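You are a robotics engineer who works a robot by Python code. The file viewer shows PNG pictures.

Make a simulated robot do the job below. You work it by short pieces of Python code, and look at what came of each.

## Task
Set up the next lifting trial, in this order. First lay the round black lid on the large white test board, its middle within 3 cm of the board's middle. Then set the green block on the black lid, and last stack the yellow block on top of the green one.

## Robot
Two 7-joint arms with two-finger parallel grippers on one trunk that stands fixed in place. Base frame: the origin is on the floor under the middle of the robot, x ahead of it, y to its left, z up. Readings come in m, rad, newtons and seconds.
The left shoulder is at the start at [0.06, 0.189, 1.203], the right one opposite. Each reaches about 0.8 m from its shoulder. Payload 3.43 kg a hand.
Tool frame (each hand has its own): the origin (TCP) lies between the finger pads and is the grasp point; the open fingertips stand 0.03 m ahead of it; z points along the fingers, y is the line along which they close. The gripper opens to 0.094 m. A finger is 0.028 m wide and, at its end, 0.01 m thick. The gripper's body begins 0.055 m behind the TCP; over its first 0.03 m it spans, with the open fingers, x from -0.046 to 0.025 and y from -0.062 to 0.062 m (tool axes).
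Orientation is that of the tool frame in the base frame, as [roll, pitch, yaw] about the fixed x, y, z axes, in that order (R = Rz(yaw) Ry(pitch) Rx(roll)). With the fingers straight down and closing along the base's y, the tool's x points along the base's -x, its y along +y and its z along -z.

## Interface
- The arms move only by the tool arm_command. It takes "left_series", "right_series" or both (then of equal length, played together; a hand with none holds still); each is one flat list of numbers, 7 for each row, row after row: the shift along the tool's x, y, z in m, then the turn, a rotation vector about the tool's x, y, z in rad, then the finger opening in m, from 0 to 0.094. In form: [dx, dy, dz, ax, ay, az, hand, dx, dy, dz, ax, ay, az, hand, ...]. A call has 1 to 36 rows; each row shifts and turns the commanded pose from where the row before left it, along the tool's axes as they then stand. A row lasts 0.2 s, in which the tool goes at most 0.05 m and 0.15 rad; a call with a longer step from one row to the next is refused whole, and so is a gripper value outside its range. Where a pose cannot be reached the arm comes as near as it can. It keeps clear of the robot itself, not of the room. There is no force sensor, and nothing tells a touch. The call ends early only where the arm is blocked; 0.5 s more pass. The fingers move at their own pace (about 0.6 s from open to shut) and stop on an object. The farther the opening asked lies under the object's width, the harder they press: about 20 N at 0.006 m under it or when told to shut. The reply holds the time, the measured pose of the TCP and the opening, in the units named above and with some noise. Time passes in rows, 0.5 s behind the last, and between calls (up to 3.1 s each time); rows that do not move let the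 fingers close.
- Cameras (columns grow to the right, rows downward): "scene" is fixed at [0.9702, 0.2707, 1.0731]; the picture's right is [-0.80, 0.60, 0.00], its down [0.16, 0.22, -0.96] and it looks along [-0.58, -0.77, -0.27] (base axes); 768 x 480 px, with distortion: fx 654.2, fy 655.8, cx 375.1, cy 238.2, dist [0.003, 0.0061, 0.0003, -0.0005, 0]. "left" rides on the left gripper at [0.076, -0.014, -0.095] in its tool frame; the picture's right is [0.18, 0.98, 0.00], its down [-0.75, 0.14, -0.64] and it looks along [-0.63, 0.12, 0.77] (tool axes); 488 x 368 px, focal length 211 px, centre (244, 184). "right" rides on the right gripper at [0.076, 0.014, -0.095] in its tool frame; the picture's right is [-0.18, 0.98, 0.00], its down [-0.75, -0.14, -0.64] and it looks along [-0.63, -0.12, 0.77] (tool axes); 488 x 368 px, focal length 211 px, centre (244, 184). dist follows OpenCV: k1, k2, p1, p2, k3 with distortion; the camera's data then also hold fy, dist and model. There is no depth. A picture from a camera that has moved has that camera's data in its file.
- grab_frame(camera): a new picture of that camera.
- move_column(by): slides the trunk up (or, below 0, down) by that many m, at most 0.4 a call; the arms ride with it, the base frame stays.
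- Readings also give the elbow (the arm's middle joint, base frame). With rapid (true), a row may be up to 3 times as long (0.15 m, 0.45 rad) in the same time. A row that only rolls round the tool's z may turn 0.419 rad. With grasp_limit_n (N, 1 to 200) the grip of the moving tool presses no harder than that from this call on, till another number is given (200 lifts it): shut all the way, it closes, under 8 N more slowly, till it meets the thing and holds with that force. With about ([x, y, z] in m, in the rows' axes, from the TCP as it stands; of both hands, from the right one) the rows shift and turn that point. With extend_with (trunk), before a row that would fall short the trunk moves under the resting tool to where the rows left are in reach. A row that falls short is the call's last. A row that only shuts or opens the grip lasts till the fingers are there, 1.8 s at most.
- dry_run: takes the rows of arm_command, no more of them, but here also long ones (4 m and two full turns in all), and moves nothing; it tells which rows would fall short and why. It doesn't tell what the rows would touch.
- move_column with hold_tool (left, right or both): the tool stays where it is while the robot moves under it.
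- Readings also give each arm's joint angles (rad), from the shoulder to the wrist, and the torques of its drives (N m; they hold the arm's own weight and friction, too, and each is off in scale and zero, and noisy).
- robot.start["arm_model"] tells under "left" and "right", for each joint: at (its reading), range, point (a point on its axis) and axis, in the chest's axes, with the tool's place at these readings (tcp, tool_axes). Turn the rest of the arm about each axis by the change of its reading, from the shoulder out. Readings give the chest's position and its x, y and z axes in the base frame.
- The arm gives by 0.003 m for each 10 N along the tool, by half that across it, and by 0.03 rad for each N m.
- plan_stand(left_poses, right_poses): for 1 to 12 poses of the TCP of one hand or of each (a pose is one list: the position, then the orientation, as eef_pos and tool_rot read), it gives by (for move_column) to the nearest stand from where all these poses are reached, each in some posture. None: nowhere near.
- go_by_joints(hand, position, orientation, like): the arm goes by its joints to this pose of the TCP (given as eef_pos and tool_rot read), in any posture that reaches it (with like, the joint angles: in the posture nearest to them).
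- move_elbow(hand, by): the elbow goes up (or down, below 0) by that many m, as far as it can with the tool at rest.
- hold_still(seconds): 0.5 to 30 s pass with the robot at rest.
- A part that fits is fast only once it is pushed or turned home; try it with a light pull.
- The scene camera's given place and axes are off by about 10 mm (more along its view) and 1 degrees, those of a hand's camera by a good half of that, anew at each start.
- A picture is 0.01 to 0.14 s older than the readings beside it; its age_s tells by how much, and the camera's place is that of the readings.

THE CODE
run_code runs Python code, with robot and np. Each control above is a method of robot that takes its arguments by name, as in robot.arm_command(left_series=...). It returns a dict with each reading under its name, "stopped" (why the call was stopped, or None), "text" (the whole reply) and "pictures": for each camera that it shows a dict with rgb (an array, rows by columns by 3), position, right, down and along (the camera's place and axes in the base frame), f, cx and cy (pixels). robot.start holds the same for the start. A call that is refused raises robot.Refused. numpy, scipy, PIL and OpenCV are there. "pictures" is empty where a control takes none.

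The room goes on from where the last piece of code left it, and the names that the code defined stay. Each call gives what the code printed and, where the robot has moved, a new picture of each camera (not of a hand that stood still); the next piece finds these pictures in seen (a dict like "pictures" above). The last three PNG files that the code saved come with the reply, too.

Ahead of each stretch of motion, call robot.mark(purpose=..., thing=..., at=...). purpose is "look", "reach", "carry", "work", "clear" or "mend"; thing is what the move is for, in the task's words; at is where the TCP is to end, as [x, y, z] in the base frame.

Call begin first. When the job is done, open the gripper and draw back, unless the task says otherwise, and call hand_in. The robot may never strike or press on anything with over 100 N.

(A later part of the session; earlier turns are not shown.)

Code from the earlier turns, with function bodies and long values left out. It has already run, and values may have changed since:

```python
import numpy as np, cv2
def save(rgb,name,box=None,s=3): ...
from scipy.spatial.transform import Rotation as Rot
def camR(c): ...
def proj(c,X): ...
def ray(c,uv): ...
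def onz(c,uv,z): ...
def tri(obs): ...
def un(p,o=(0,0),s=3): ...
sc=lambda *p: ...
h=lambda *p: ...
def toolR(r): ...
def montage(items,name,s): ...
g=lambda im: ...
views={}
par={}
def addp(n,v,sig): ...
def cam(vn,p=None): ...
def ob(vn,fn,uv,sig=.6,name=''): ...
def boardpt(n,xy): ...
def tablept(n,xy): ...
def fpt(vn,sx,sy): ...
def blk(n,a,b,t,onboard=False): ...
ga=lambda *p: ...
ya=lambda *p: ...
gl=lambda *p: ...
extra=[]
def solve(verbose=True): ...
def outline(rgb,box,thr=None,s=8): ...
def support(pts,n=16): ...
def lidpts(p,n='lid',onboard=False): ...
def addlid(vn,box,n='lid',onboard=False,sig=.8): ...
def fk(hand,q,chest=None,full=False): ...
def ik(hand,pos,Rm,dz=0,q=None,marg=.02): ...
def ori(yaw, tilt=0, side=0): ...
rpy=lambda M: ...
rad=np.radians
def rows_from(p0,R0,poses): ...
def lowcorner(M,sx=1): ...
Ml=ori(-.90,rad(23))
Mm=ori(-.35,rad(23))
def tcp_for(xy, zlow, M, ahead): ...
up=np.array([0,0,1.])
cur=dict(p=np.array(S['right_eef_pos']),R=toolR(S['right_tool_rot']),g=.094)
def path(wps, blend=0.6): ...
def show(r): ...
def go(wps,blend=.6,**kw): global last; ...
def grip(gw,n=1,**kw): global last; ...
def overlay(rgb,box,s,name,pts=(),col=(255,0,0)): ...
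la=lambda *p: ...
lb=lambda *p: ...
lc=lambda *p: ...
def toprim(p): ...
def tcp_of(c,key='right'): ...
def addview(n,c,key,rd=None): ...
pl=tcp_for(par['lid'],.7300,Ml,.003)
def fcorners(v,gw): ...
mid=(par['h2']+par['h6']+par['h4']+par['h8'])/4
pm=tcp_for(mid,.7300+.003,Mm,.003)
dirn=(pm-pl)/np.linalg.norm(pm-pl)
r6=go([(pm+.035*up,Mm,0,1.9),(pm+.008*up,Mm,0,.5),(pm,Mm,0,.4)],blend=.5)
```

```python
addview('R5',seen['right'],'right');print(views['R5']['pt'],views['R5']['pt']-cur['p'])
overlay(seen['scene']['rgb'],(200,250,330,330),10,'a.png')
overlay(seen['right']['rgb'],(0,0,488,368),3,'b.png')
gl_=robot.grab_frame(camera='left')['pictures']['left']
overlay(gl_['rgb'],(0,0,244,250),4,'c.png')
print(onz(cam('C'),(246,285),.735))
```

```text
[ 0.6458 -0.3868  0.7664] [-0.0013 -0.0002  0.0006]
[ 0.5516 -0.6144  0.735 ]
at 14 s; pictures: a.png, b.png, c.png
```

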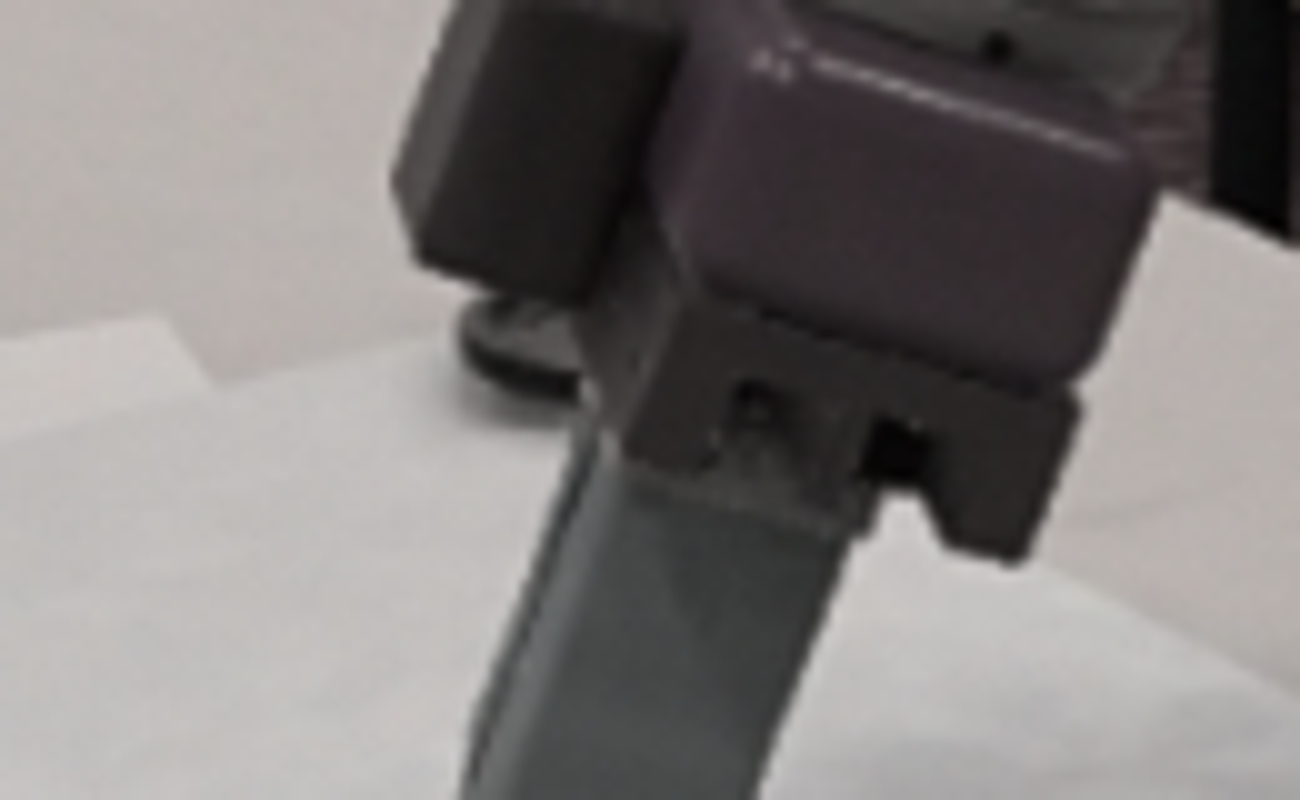

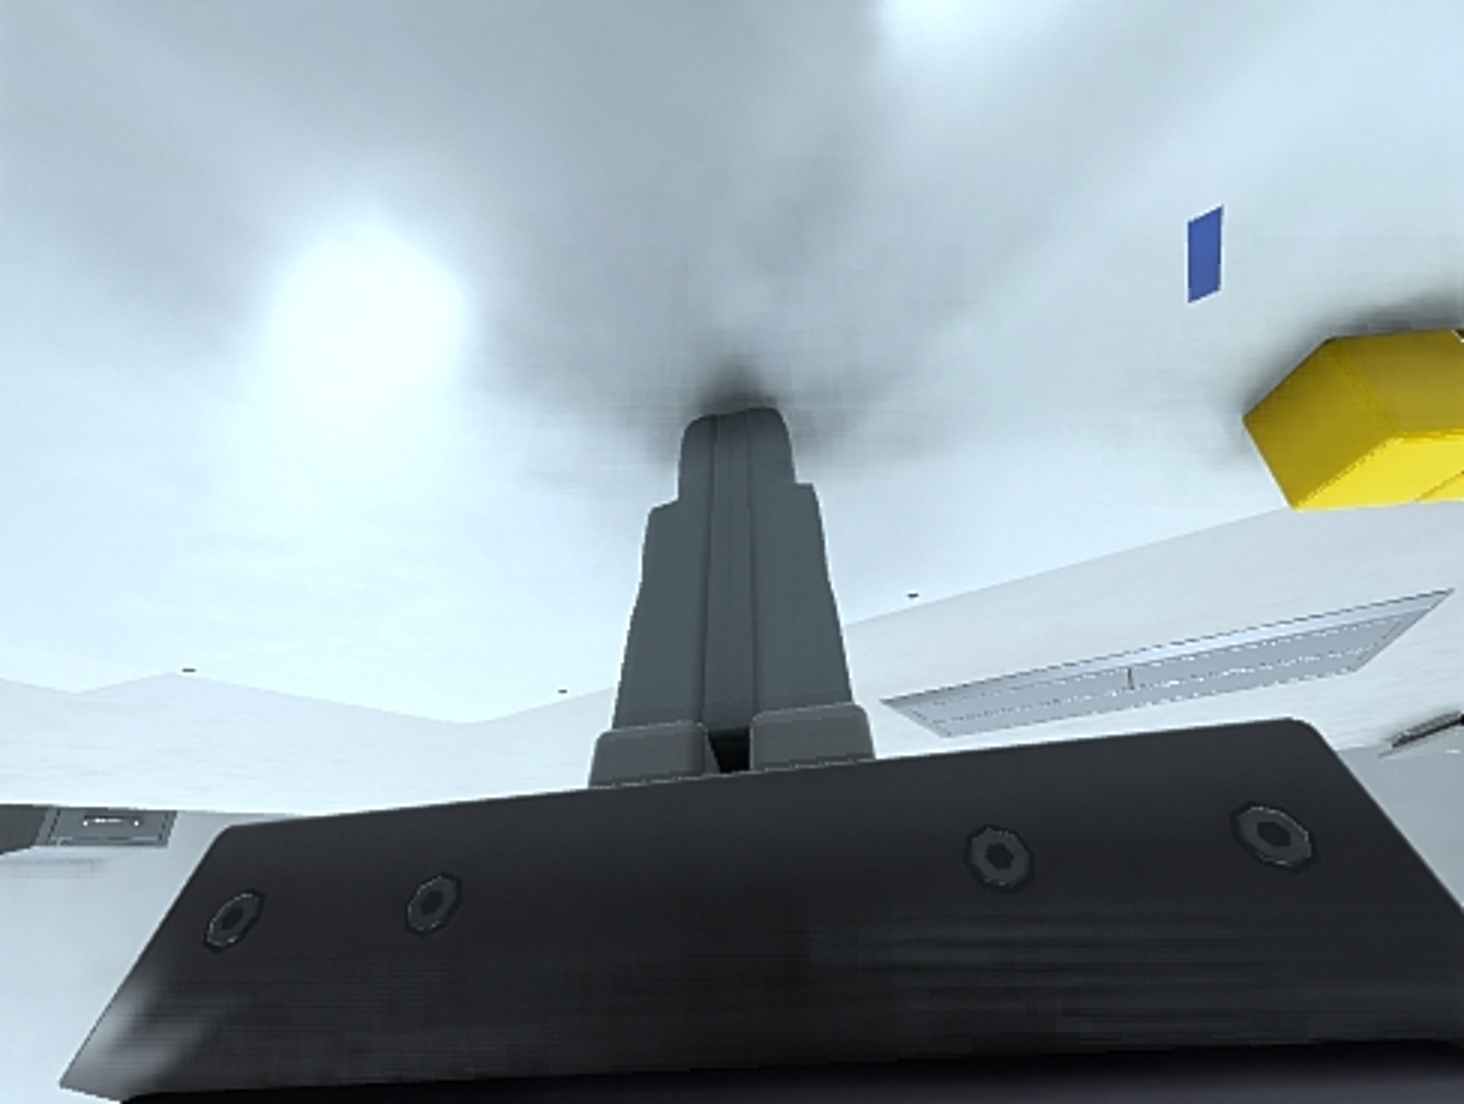

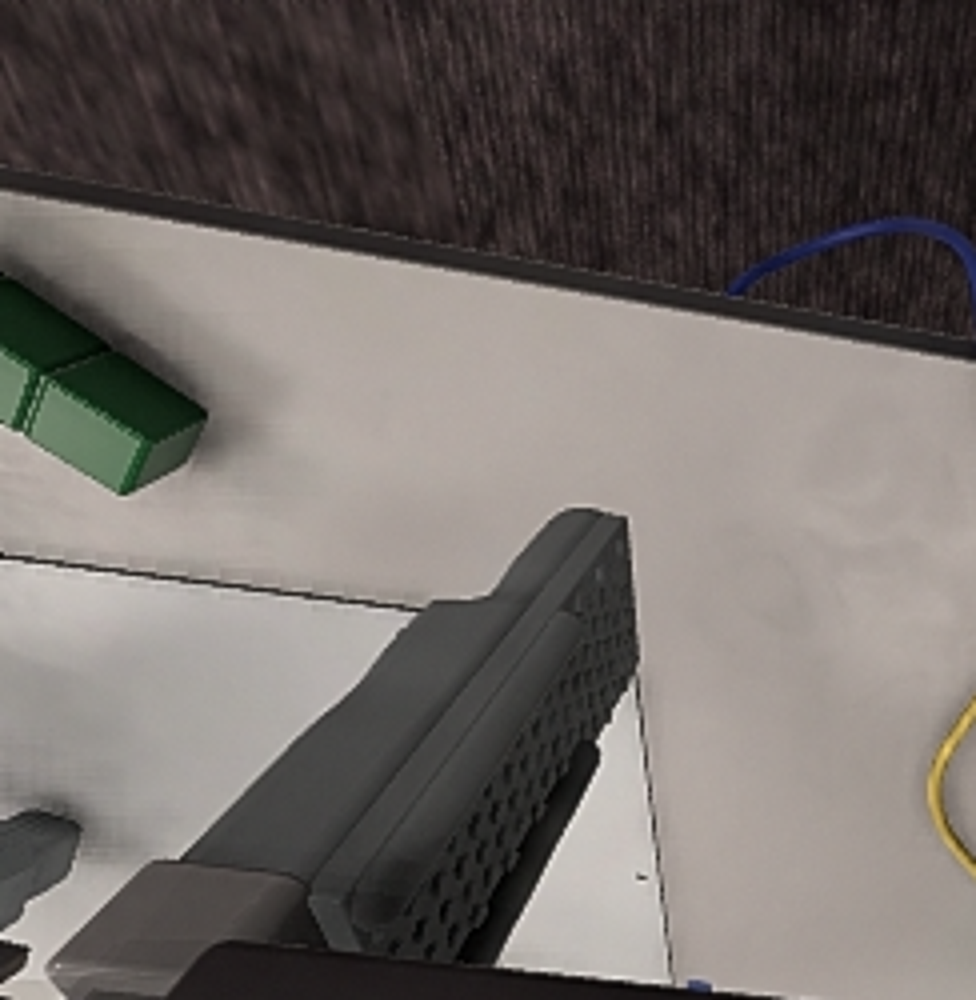

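```python
addview('L2',gl_,'left')
ob('R5',boardpt('h6',0),h(912,595),.5,'h6');ob('R5',boardpt('h7',0),h(562,691),.5,'h7');ob('R5',boardpt('h8',0),h(188,670),.5,'h8')
ob('R4',boardpt('h8',0),(482,120.5),1,'h8')
f=boardpt('hT',[.66,-.29]);ob('C',f,sc(683,556),.5,'T');ob('R5',f,h(1205,255),.7,'T')
for a,b,t,uv in [(-1,-1,0,h(1242,417)),(-1,1,0,h(1328,339)),(-1,-1,1,h(1294,512)),(-1,1,1,h(1394,436))]: ob('R5',blk('yellow',a,b,t,True),uv,1,'y5')
l4=lambda *p:un(p,(0,0),4)
ob('L2',boardpt('h4',0),l4(642,877),.6,'h4')
for a,b,t,uv in [(1,-1,1,l4(123,496)),(1,1,1,l4(146,443)),(1,1,0,l4(209,415))]: ob('L2',blk('green',a,b,t),uv,.8,'g2')
E=np.array([un(p,(150,80),7) for p in [(690,104),(560,120),(440,165),(340,250),(285,350),(274,410),(292,490),(350,560),(440,615),(560,650),(640,656),(760,642),(880,598),(980,525),(1040,430),(1052,370),(1030,285),(970,200),(880,140),(780,110)]],np.float32)
def ellpts(E):
    el=cv2.fitEllipse(np.array(E,np.float32));a=np.linspace(0,2*np.pi,200);th=np.radians(el[2])
    return np.array(el[0])+np.c_[el[1][0]/2*np.cos(a),el[1][1]/2*np.sin(a)]@np.array([[np.cos(th),np.sin(th)],[-np.sin(th),np.cos(th)]])
sp2=support(ellpts(E));extra.append(lambda p,cs:(support(proj(cs['R2'],lidpts(p)))-sp2)/.9)
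solve(False)
print('low corners R3',fcorners(views['R3'],.0645)[:2],'R5',fcorners(views['R5'],0)[:2])
guess=onz(cam('C'),(267,286),.735);print('lid guess',guess)
for p,yw in ((np.r_[guess[:2],.762],-.72),(np.r_[guess[:2],.762],0),(np.r_[mid,.766],-.33)):
    print([(t,round(ik('right',p,ori(yw,rad(t)),-.15,r6['right_joint angles'],marg=0)[1],4)) for t in (6,8,10,12,14,16)])
```

```text
cost 48.66627546507794 215
scene [-0.     -0.0083  0.0071  0.0004 -0.0065 -0.0135] +- [0.0019 0.0008 0.0014 0.0008 0.0015 0.0013]
left [0.0022 0.0081 0.0042 0.     0.0055 0.0019] +- [0.0006 0.0004 0.0015 0.0016 0.0022 0.0017]
right [-0.0038 -0.0024  0.0107 -0.0006 -0.0034  0.0048] +- [0.0004 0.0003 0.0014 0.0016 0.0015 0.0015]
zt [0.7293] +- [0.0014]
tb [0.0032] +- [0.0004]
fing [0.0137 0.0479 0.03  ] +- [0.0002 0.0002 0.0014]
green [ 0.4428 -0.3005  0.9234  0.0235  0.0733  0.0245] +- [0.0006 0.0006 0.0067 0.0005 0.0005 0.0005]
yellow [ 0.7201 -0.2569  1.0686  0.0242  0.0724  0.0242] +- [0.0009 0.0005 0.0063 0.0004 0.0008 0.0003]
tape [ 0.5058 -0.1714] +- [0.0011 0.0009]
corner [ 0.4203 -1.0422] +- [0.0018 0.0028]
lid [ 0.4663 -0.7005] +- [0.0005 0.0007]
lidsz [0.0321 0.005 ] +- [0.0002 0.0005]
  res C p3 [ 1.7754 -0.4312]
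  res R1 p3 [1.1967 2.3675]
low corners R3 [[ 0.4914 -0.6788  0.7292]
 [ 0.4396 -0.7202  0.7294]] R5 [[ 0.6452 -0.3856  0.7335]
 [ 0.6446 -0.3873  0.7335]]
lid guess [ 0.5272 -0.5912  0.735 ]
[(6, np.float64(0.0109)), (8, np.float64(0.0052)), (10, np.float64(0.0)), (12, np.float64(0.0)), (14, np.float64(0.0)), (16, np.float64(0.0))]
[(6, np.float64(0.0154)), (8, np.float64(0.0112)), (10, np.float64(0.0071)), (12, np.float64(0.0031)), (14, np.float64(0.0)), (16, np.float64(0.0))]
[(6, np.float64(0.0135)), (8, np.float64(0.0078)), (10, np.float64(0.0021)), (12, np.float64(0.0)), (14, np.float64(0.0)), (16, np.float64(0.0))]
at 14 s; pictures: none, as the robot has not moved
```

```python
cur['p']=views['R5']['pt'].copy()
M2=ori(-.55,rad(14));p2=tcp_for(guess[:2],.732,M2,.004);pre=p2-.05*M2[:,2]
robot.mark(purpose='mend',thing='round black lid',at=[float(x) for x in p2])
r7=go([(cur['p']+.035*up+.15*(pre-cur['p']),cur['R'],.02,.4),(pre,M2,.090,1.1)],blend=.5)
addview('R6',robot.grab_frame(camera='right')['pictures']['right'],'right');print(views['R6']['pt']-cur['p'])
C6=robot.grab_frame(camera='scene')['pictures']['scene']
overlay(C6['rgb'],(225,250,315,315),14,'a.png')
overlay(views['R6']['c']['rgb'],(150,20,350,180),7,'b.png')
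```

```text
stopped None t 16.4 pos [ 0.5214 -0.5877  0.8122] err mm [ 2.5677 -1.6128 -0.8106] rot err [0.0004 0.0037 0.002 ] grip 0.0926
  q [0.728, 1.136, 0.216, 0.75, 0.058, 0.798, -0.215] tq [0.35, -19.66, -10.89, -5.67, -0.03, -0.39, 0.0] chest [0.0023, -0.0016, 1.0537]
[ 0.0004 -0.0006  0.0003]
at 16 s; pictures: scene, right, a.png, b.png
```

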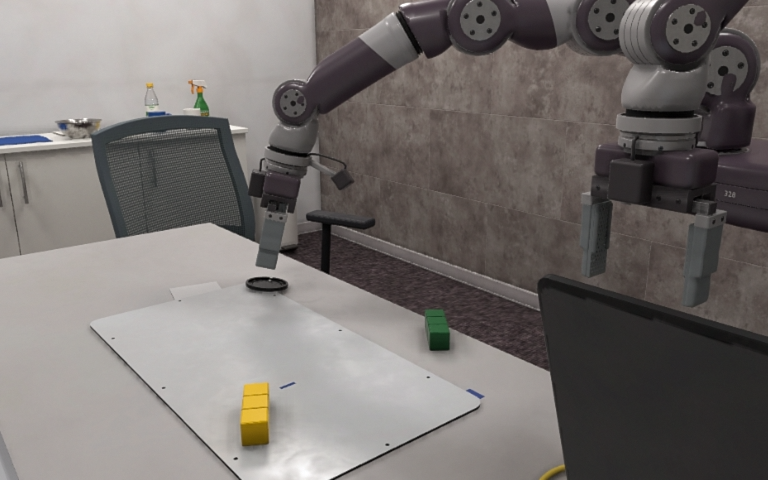

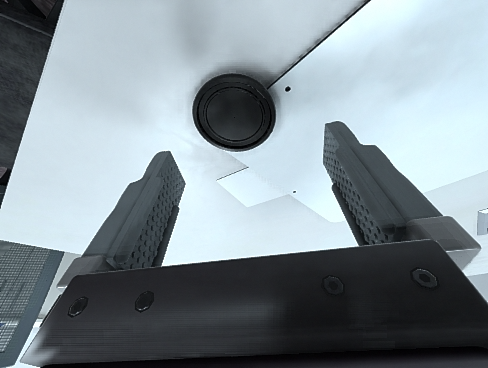

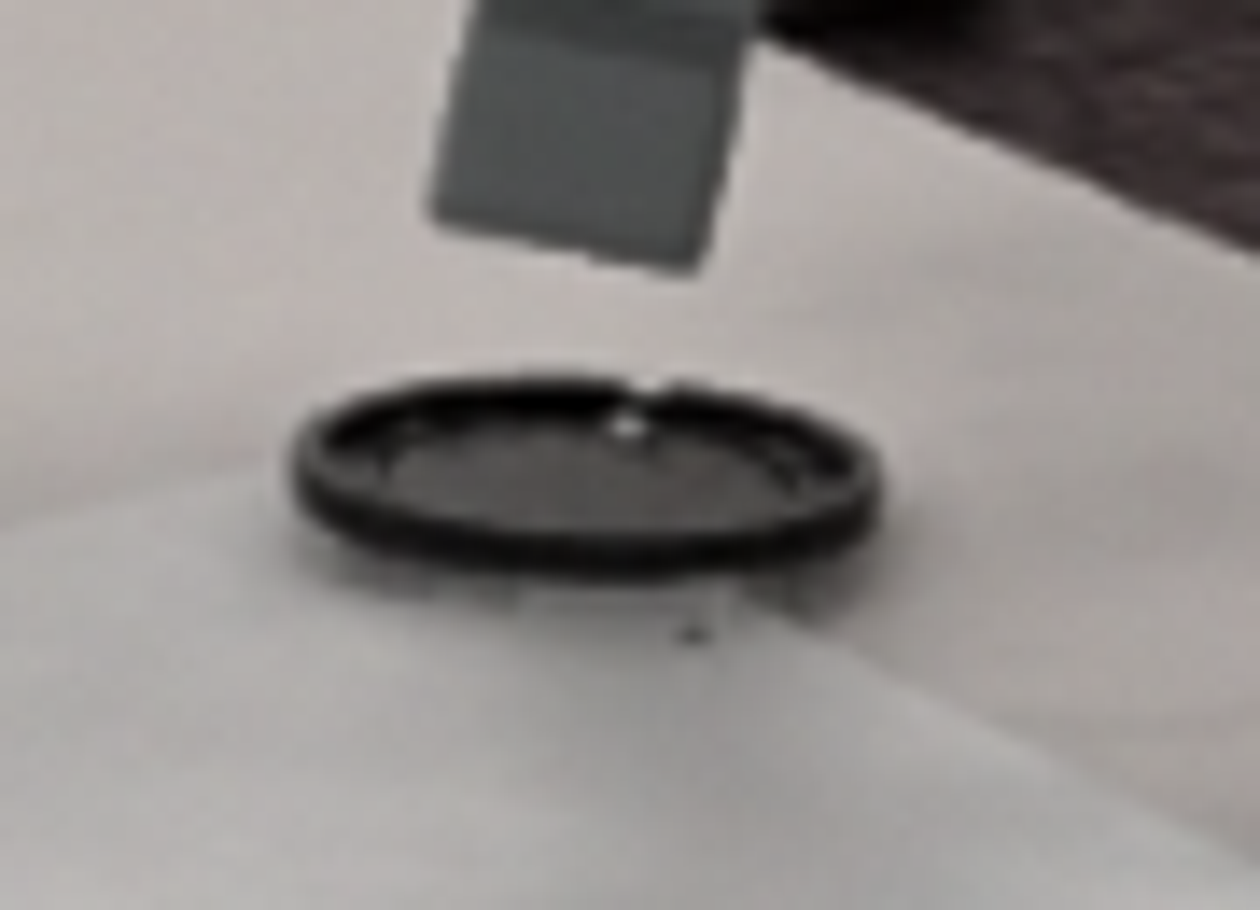

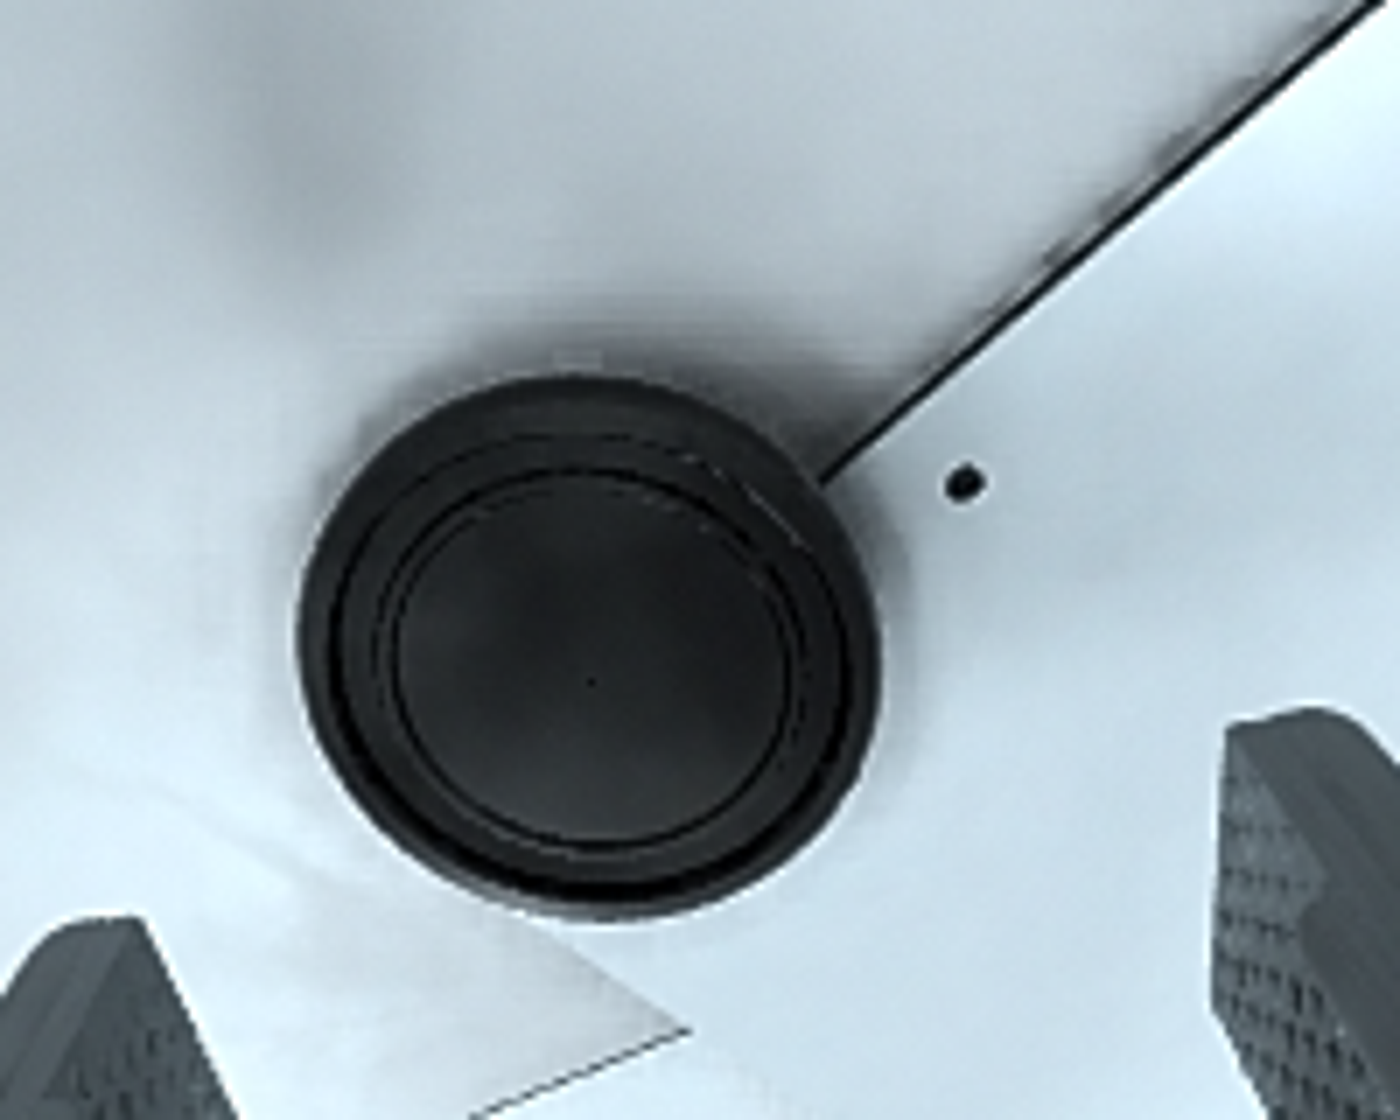

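```python
views['C6']=dict(views['C']);views['C6']['c']=C6
def lidpts2(p,n='lid2'):
    x,y,z,ax,ay=p[n];r,hh=p['lidsz'];a=np.linspace(0,2*np.pi,180)
    X=np.r_[np.c_[r*np.cos(a),r*np.sin(a),a*0],np.c_[r*np.cos(a),r*np.sin(a),a*0+hh]]
    return X@Rot.from_rotvec([ax,ay,0]).as_matrix().T+[x,y,z]
addp('lid2',[.525,-.595,.733,0,0],np.array([.02,.02,.01,.2,.2]))
ra=lambda *p:un(p,(150,20),7); ca=lambda *p:un(p,(225,250),14)
sp6=support(outline(views['R6']['c']['rgb'],(188,68,272+8,156),thr=75))
o6=outline(views['R6']['c']['rgb'],(188,68,280,156),thr=95)
keep=~((o6[:,0]>262)&(o6[:,1]<95));e6=ellpts(o6[keep]);sp6=support(e6)
extra.append(lambda p,cs:(support(proj(cs['R6'],lidpts2(p)))-sp6)/.8)
oc=outline(C6['rgb'],(242,273,292,293),thr=85);spc=support(oc)
extra.append(lambda p,cs:(support(proj(cs['C6'],lidpts2(p)))-spc)/.7)
ob('R6',boardpt('h1',0),ra(964,483),.5,'h1');ob('R6',boardpt('h8',0),(294,191.5),.7,'h8')
solve(False)
overlay(C6['rgb'],(225,250,315,315),14,'a.png',proj(cam('C6'),lidpts2(par)[::6]))
overlay(views['R6']['c']['rgb'],(150,20,350,180),7,'b.png',proj(cam('R6'),lidpts2(par)[::6]))
Rc=cam('R6');zb=par['zt'][0]+par['tb'][0]
print('edge',[onz(Rc,ra(*p),zb) for p in[(828,487),(1385,3),(690,1030),(530,920)]])
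X=lidpts2(par)[:180];print(X[X[:,2].argmin()],X[X[:,2].argmax()])
```

```text
cost 62.75670074752738 251
scene [ 0.0004 -0.0077  0.0064 -0.0001 -0.0073 -0.0131] +- [0.0019 0.0007 0.0013 0.0008 0.0014 0.0013]
left [0.0023 0.0082 0.0054 0.0006 0.0046 0.0018] +- [0.0006 0.0004 0.0014 0.0016 0.0021 0.0017]
right [-0.0038 -0.0023  0.0121 -0.0002 -0.0042  0.0058] +- [0.0004 0.0003 0.0013 0.0015 0.0015 0.0014]
zt [0.7281] +- [0.0013]
tb [0.0033] +- [0.0004]
fing [0.0136 0.0478 0.0311] +- [0.0002 0.0002 0.0013]
green [ 0.4432 -0.3008  0.9237  0.0236  0.0733  0.0245] +- [0.0006 0.0006 0.0067 0.0005 0.0005 0.0005]
yellow [ 0.7207 -0.2572  1.0681  0.0242  0.0725  0.0241] +- [0.0009 0.0005 0.0063 0.0004 0.0008 0.0003]
tape [ 0.5062 -0.1716] +- [0.0011 0.0009]
corner [ 0.4207 -1.0435] +- [0.0018 0.0027]
lid [ 0.4668 -0.7011] +- [0.0004 0.0006]
lidsz [0.0322 0.0047] +- [0.0002 0.0004]
lid2 [ 0.5247 -0.5989  0.7314 -0.0796 -0.1141] +- [0.0005 0.0005 0.0013 0.0167 0.0159]
  res C p3 [ 1.868  -0.3772]
  res R1 p3 [1.238  2.4849]
edge [array([ 0.5261, -0.5675,  0.7314]), array([ 0.5242, -0.509 ,  0.7314]), array([ 0.5807, -0.6342,  0.7314]), array([ 0.5479, -0.6345,  0.7314])]
[ 0.4986 -0.5805  0.727 ] [ 0.5511 -0.6168  0.7359]
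at 16 s; pictures: a.png, b.png
```

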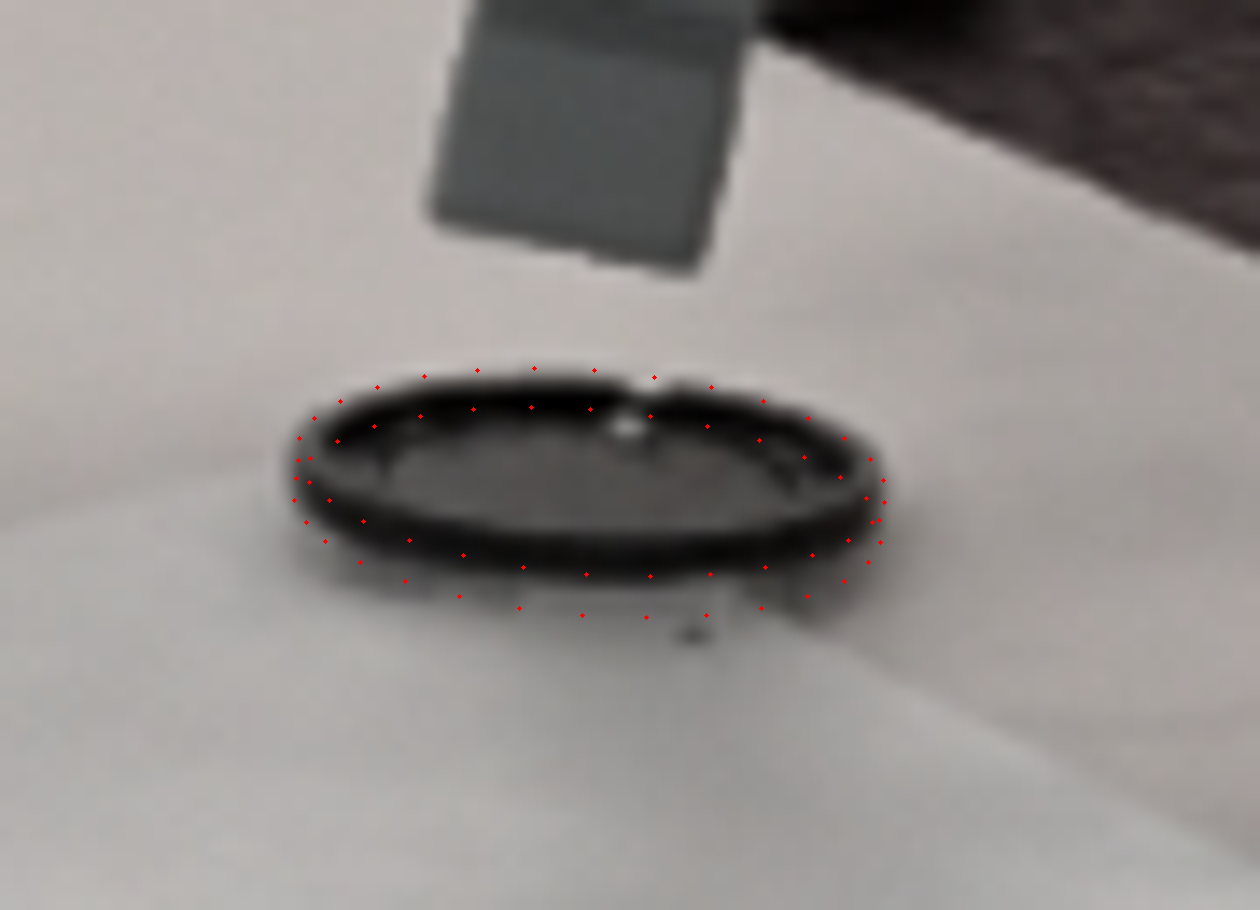

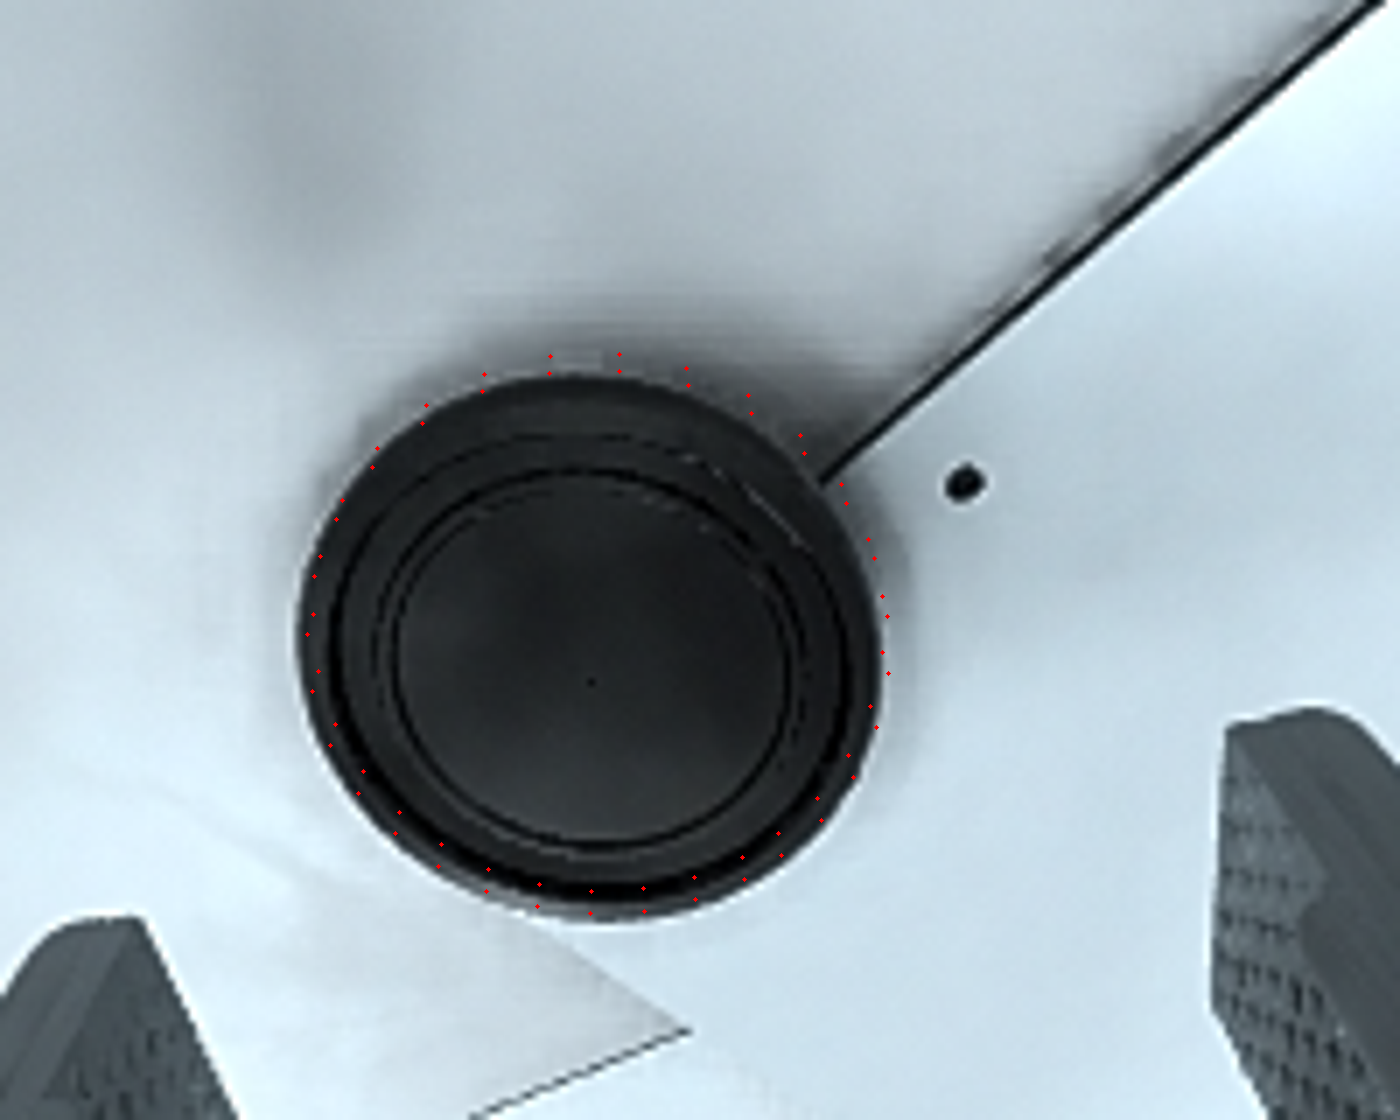

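```python
extra.pop();extra.pop()
e6=ellpts([ra(*p) for p in [(580,373),(480,390),(400,435),(335,510),(300,600),(297,650),(320,740),(380,825),(460,885),(540,915),(620,922),(720,900),(810,835),(868,740),(882,660),(868,570),(820,485),(750,420),(670,385)]]);sp6=support(e6)
ec=ellpts([ca(*p) for p in [(288,470),(320,415),(400,383),(540,370),(700,383),(810,415),(870,455),(887,495),(870,535),(790,568),(620,585),(480,575),(370,552),(305,515)]]);spc=support(ec)
extra.append(lambda p,cs:(support(proj(cs['R6'],lidpts2(p)))-sp6)/.7)
extra.append(lambda p,cs:(support(proj(cs['C6'],lidpts2(p)))-spc)/.6)
solve(False)
overlay(C6['rgb'],(225,250,315,315),14,'a.png',proj(cam('C6'),lidpts2(par)[::6]))
overlay(views['R6']['c']['rgb'],(180,60,300,165),10,'b.png',proj(cam('R6'),lidpts2(par)[::6]))
X=lidpts2(par)[:180];print(X[X[:,2].argmin()],X[X[:,2].argmax()])
```

```text
cost 54.518933450819574 251
scene [-0.0002 -0.0079  0.0066  0.0001 -0.0074 -0.0129] +- [0.0019 0.0007 0.0013 0.0008 0.0014 0.0013]
left [0.0024 0.0081 0.0051 0.0004 0.0049 0.0017] +- [0.0006 0.0004 0.0014 0.0016 0.0021 0.0017]
right [-0.0036 -0.0023  0.0117 -0.0003 -0.0038  0.0054] +- [0.0004 0.0003 0.0013 0.0015 0.0015 0.0014]
zt [0.7283] +- [0.0012]
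tb [0.0034] +- [0.0004]
fing [0.0137 0.0479 0.031 ] +- [0.0002 0.0002 0.0012]
green [ 0.443  -0.3007  0.9237  0.0235  0.0733  0.0245] +- [0.0006 0.0006 0.0067 0.0005 0.0005 0.0005]
yellow [ 0.7204 -0.2571  1.0685  0.0242  0.0725  0.0242] +- [0.0009 0.0005 0.0063 0.0004 0.0008 0.0003]
tape [ 0.506  -0.1716] +- [0.0011 0.0009]
corner [ 0.4207 -1.0433] +- [0.0018 0.0027]
lid [ 0.4667 -0.701 ] +- [0.0004 0.0006]
lidsz [0.0323 0.0047] +- [0.0002 0.0004]
lid2 [ 0.5245 -0.5999  0.7328 -0.0143 -0.1179] +- [0.0005 0.0004 0.0013 0.0141 0.013 ]
  res C p3 [ 1.8668 -0.4387]
  res R1 p3 [1.2554 2.4903]
[ 0.4927 -0.596   0.729 ] [ 0.5564 -0.6033  0.7367]
at 16 s; pictures: a.png, b.png
```

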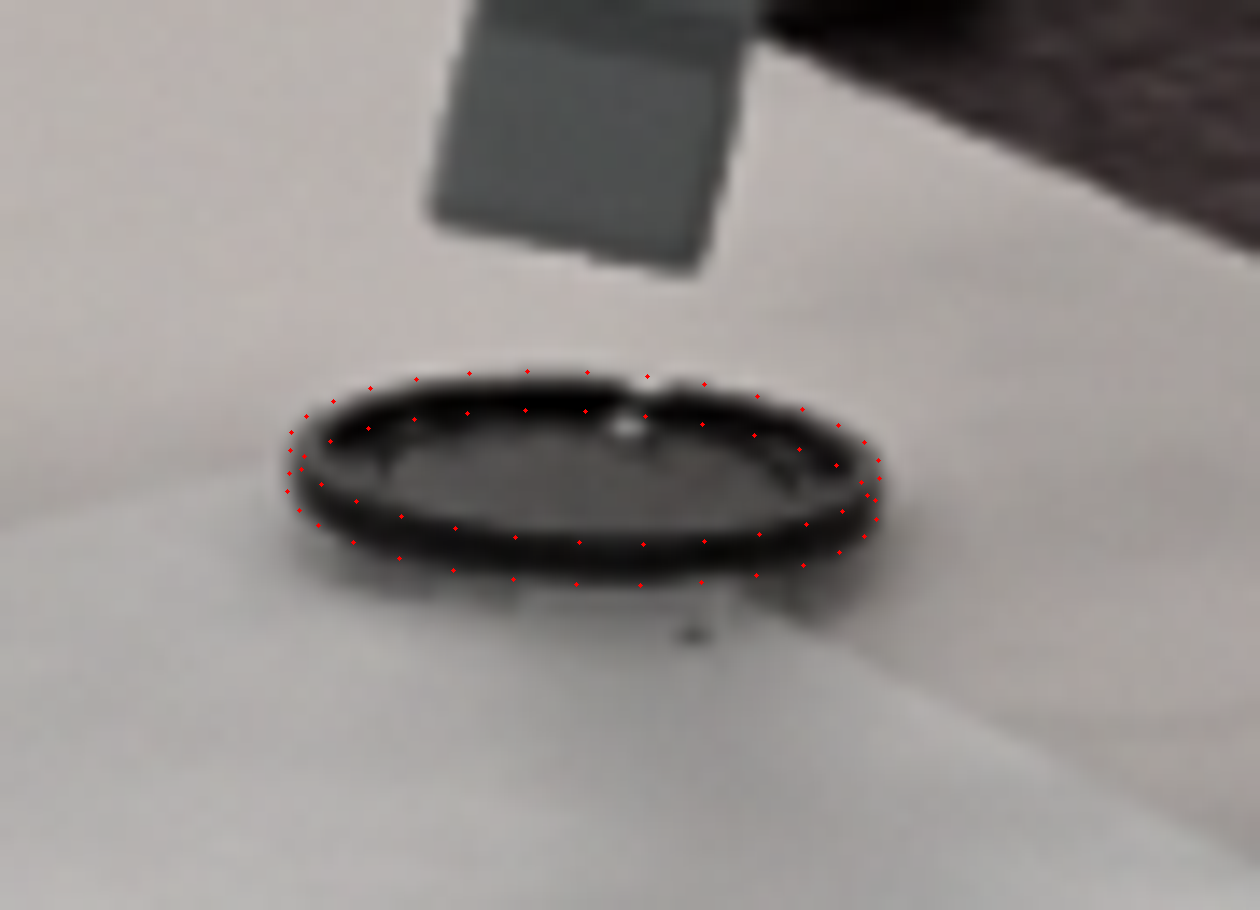

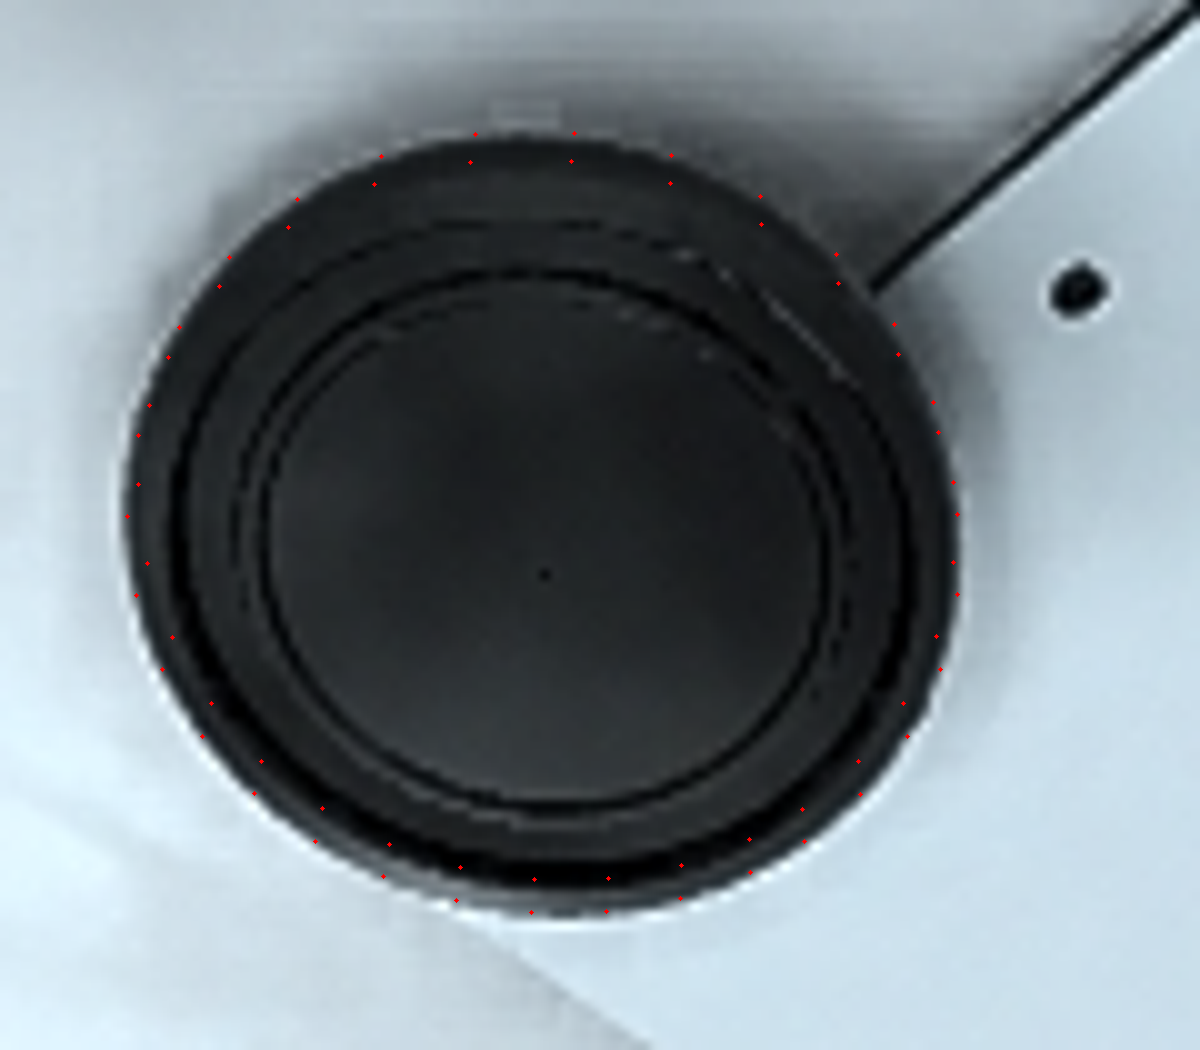

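```python
montage([(views['R3']['c']['rgb'],(180,85,315,185)),(views['R4']['c']['rgb'],(180,85,315,185))],'a.png',7)
def lowcorner(M,sx=1): return M@np.array([sx*par['fing'][0],0,par['fing'][2]])
M2=ori(-.03,rad(16));p2=tcp_for(par['lid2'][:2],.7292,M2,.010);print(p2)
Mm=ori(-.33,rad(12.5));pm=tcp_for(mid,par['zt'][0]+par['tb'][0]+.0004,Mm,.010);print(pm)
cur['p'],cur['R']=views['R6']['pt'].copy(),views['R6']['Rt'].copy()
r=robot.dry_run(right_series=rows_from(cur['p'],cur['R'],[(p,M,.08) for p,M in [(p2-.02*M2[:,2],M2),(p2,M2),(p2+.015*up,M2),(pm+.012*up,Mm),(pm,Mm),(pm+.05*up,Mm)]]));print(r['text'])
for p,M in((p2,M2),(pm,Mm)):print(ik('right',p,M,-.149,r7['right_joint angles'],marg=0))
```

```text
[ 0.5191 -0.5998  0.7628]
[ 0.6456 -0.3861  0.7653]
every row is in reach
(array([ 0.7949,  1.4147,  0.0867,  0.5527,  0.2464,  0.8984, -0.9002]), np.float64(1.087501384256408e-07))
(array([ 0.3253,  1.3828,  0.1178,  0.5516, -0.0014,  0.8712,  0.0059]), np.float64(9.3983483453244e-08))
at 16 s; pictures: scene, a.png
```

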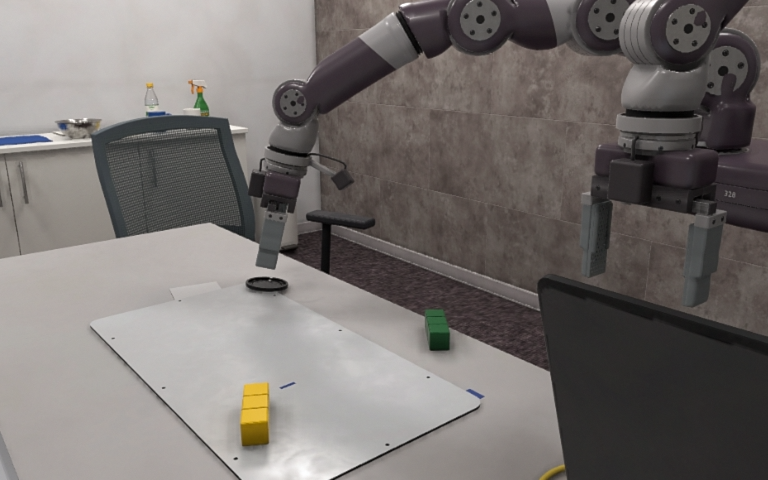

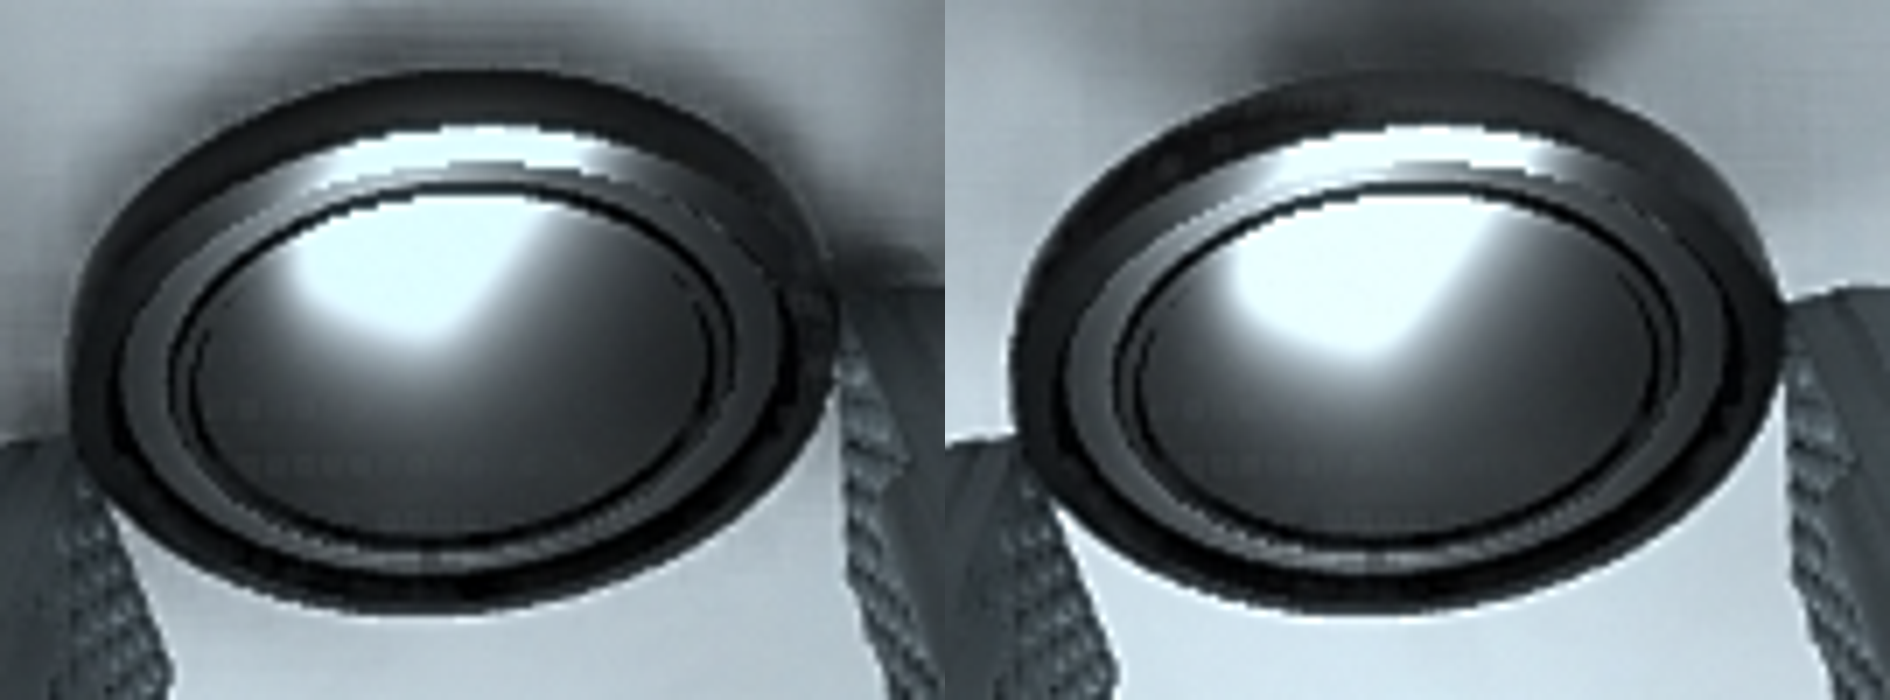

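```python
robot.mark(purpose='mend',thing='round black lid',at=[float(x) for x in p2])
r8=go([(p2+.016*up,M2,.082,.9),(p2,M2,.082,.5)],blend=.4)
addview('R7',robot.grab_frame(camera='right')['pictures']['right'],'right');v=views['R7'];print(v['pt']-cur['p'])
C7=robot.grab_frame(camera='scene')['pictures']['scene']
fp=fcorners(v,r8['right_gripper_width']);print(fp)
overlay(v['c']['rgb'],(150,70,350,200),7,'a.png',np.r_[proj(cam('R7'),lidpts2(par)[::6]),proj(cam('R7'),fp)])
overlay(C7['rgb'],(225,250,315,315),14,'b.png',proj(cam('C'),fp))
```

```text
stopped None t 18.4 pos [ 0.5205 -0.6009  0.7637] err mm [ 1.3992 -1.1319  0.9201] rot err [-0.0006 -0.0017 -0.0008] grip 0.0828
  q [0.792, 1.4, 0.113, 0.532, 0.244, 0.902, -0.895] tq [1.17, -18.49, -10.6, -5.71, -0.04, -0.35, -0.01] chest [0.002, -0.0014, 1.0538]
[0.0001 0.0002 0.0005]
[[ 0.516  -0.5571  0.7297]
 [ 0.5133 -0.6417  0.7296]
 [ 0.5422 -0.558   0.7373]
 [ 0.5395 -0.6426  0.7372]]
at 18 s; pictures: scene, right, a.png, b.png
```

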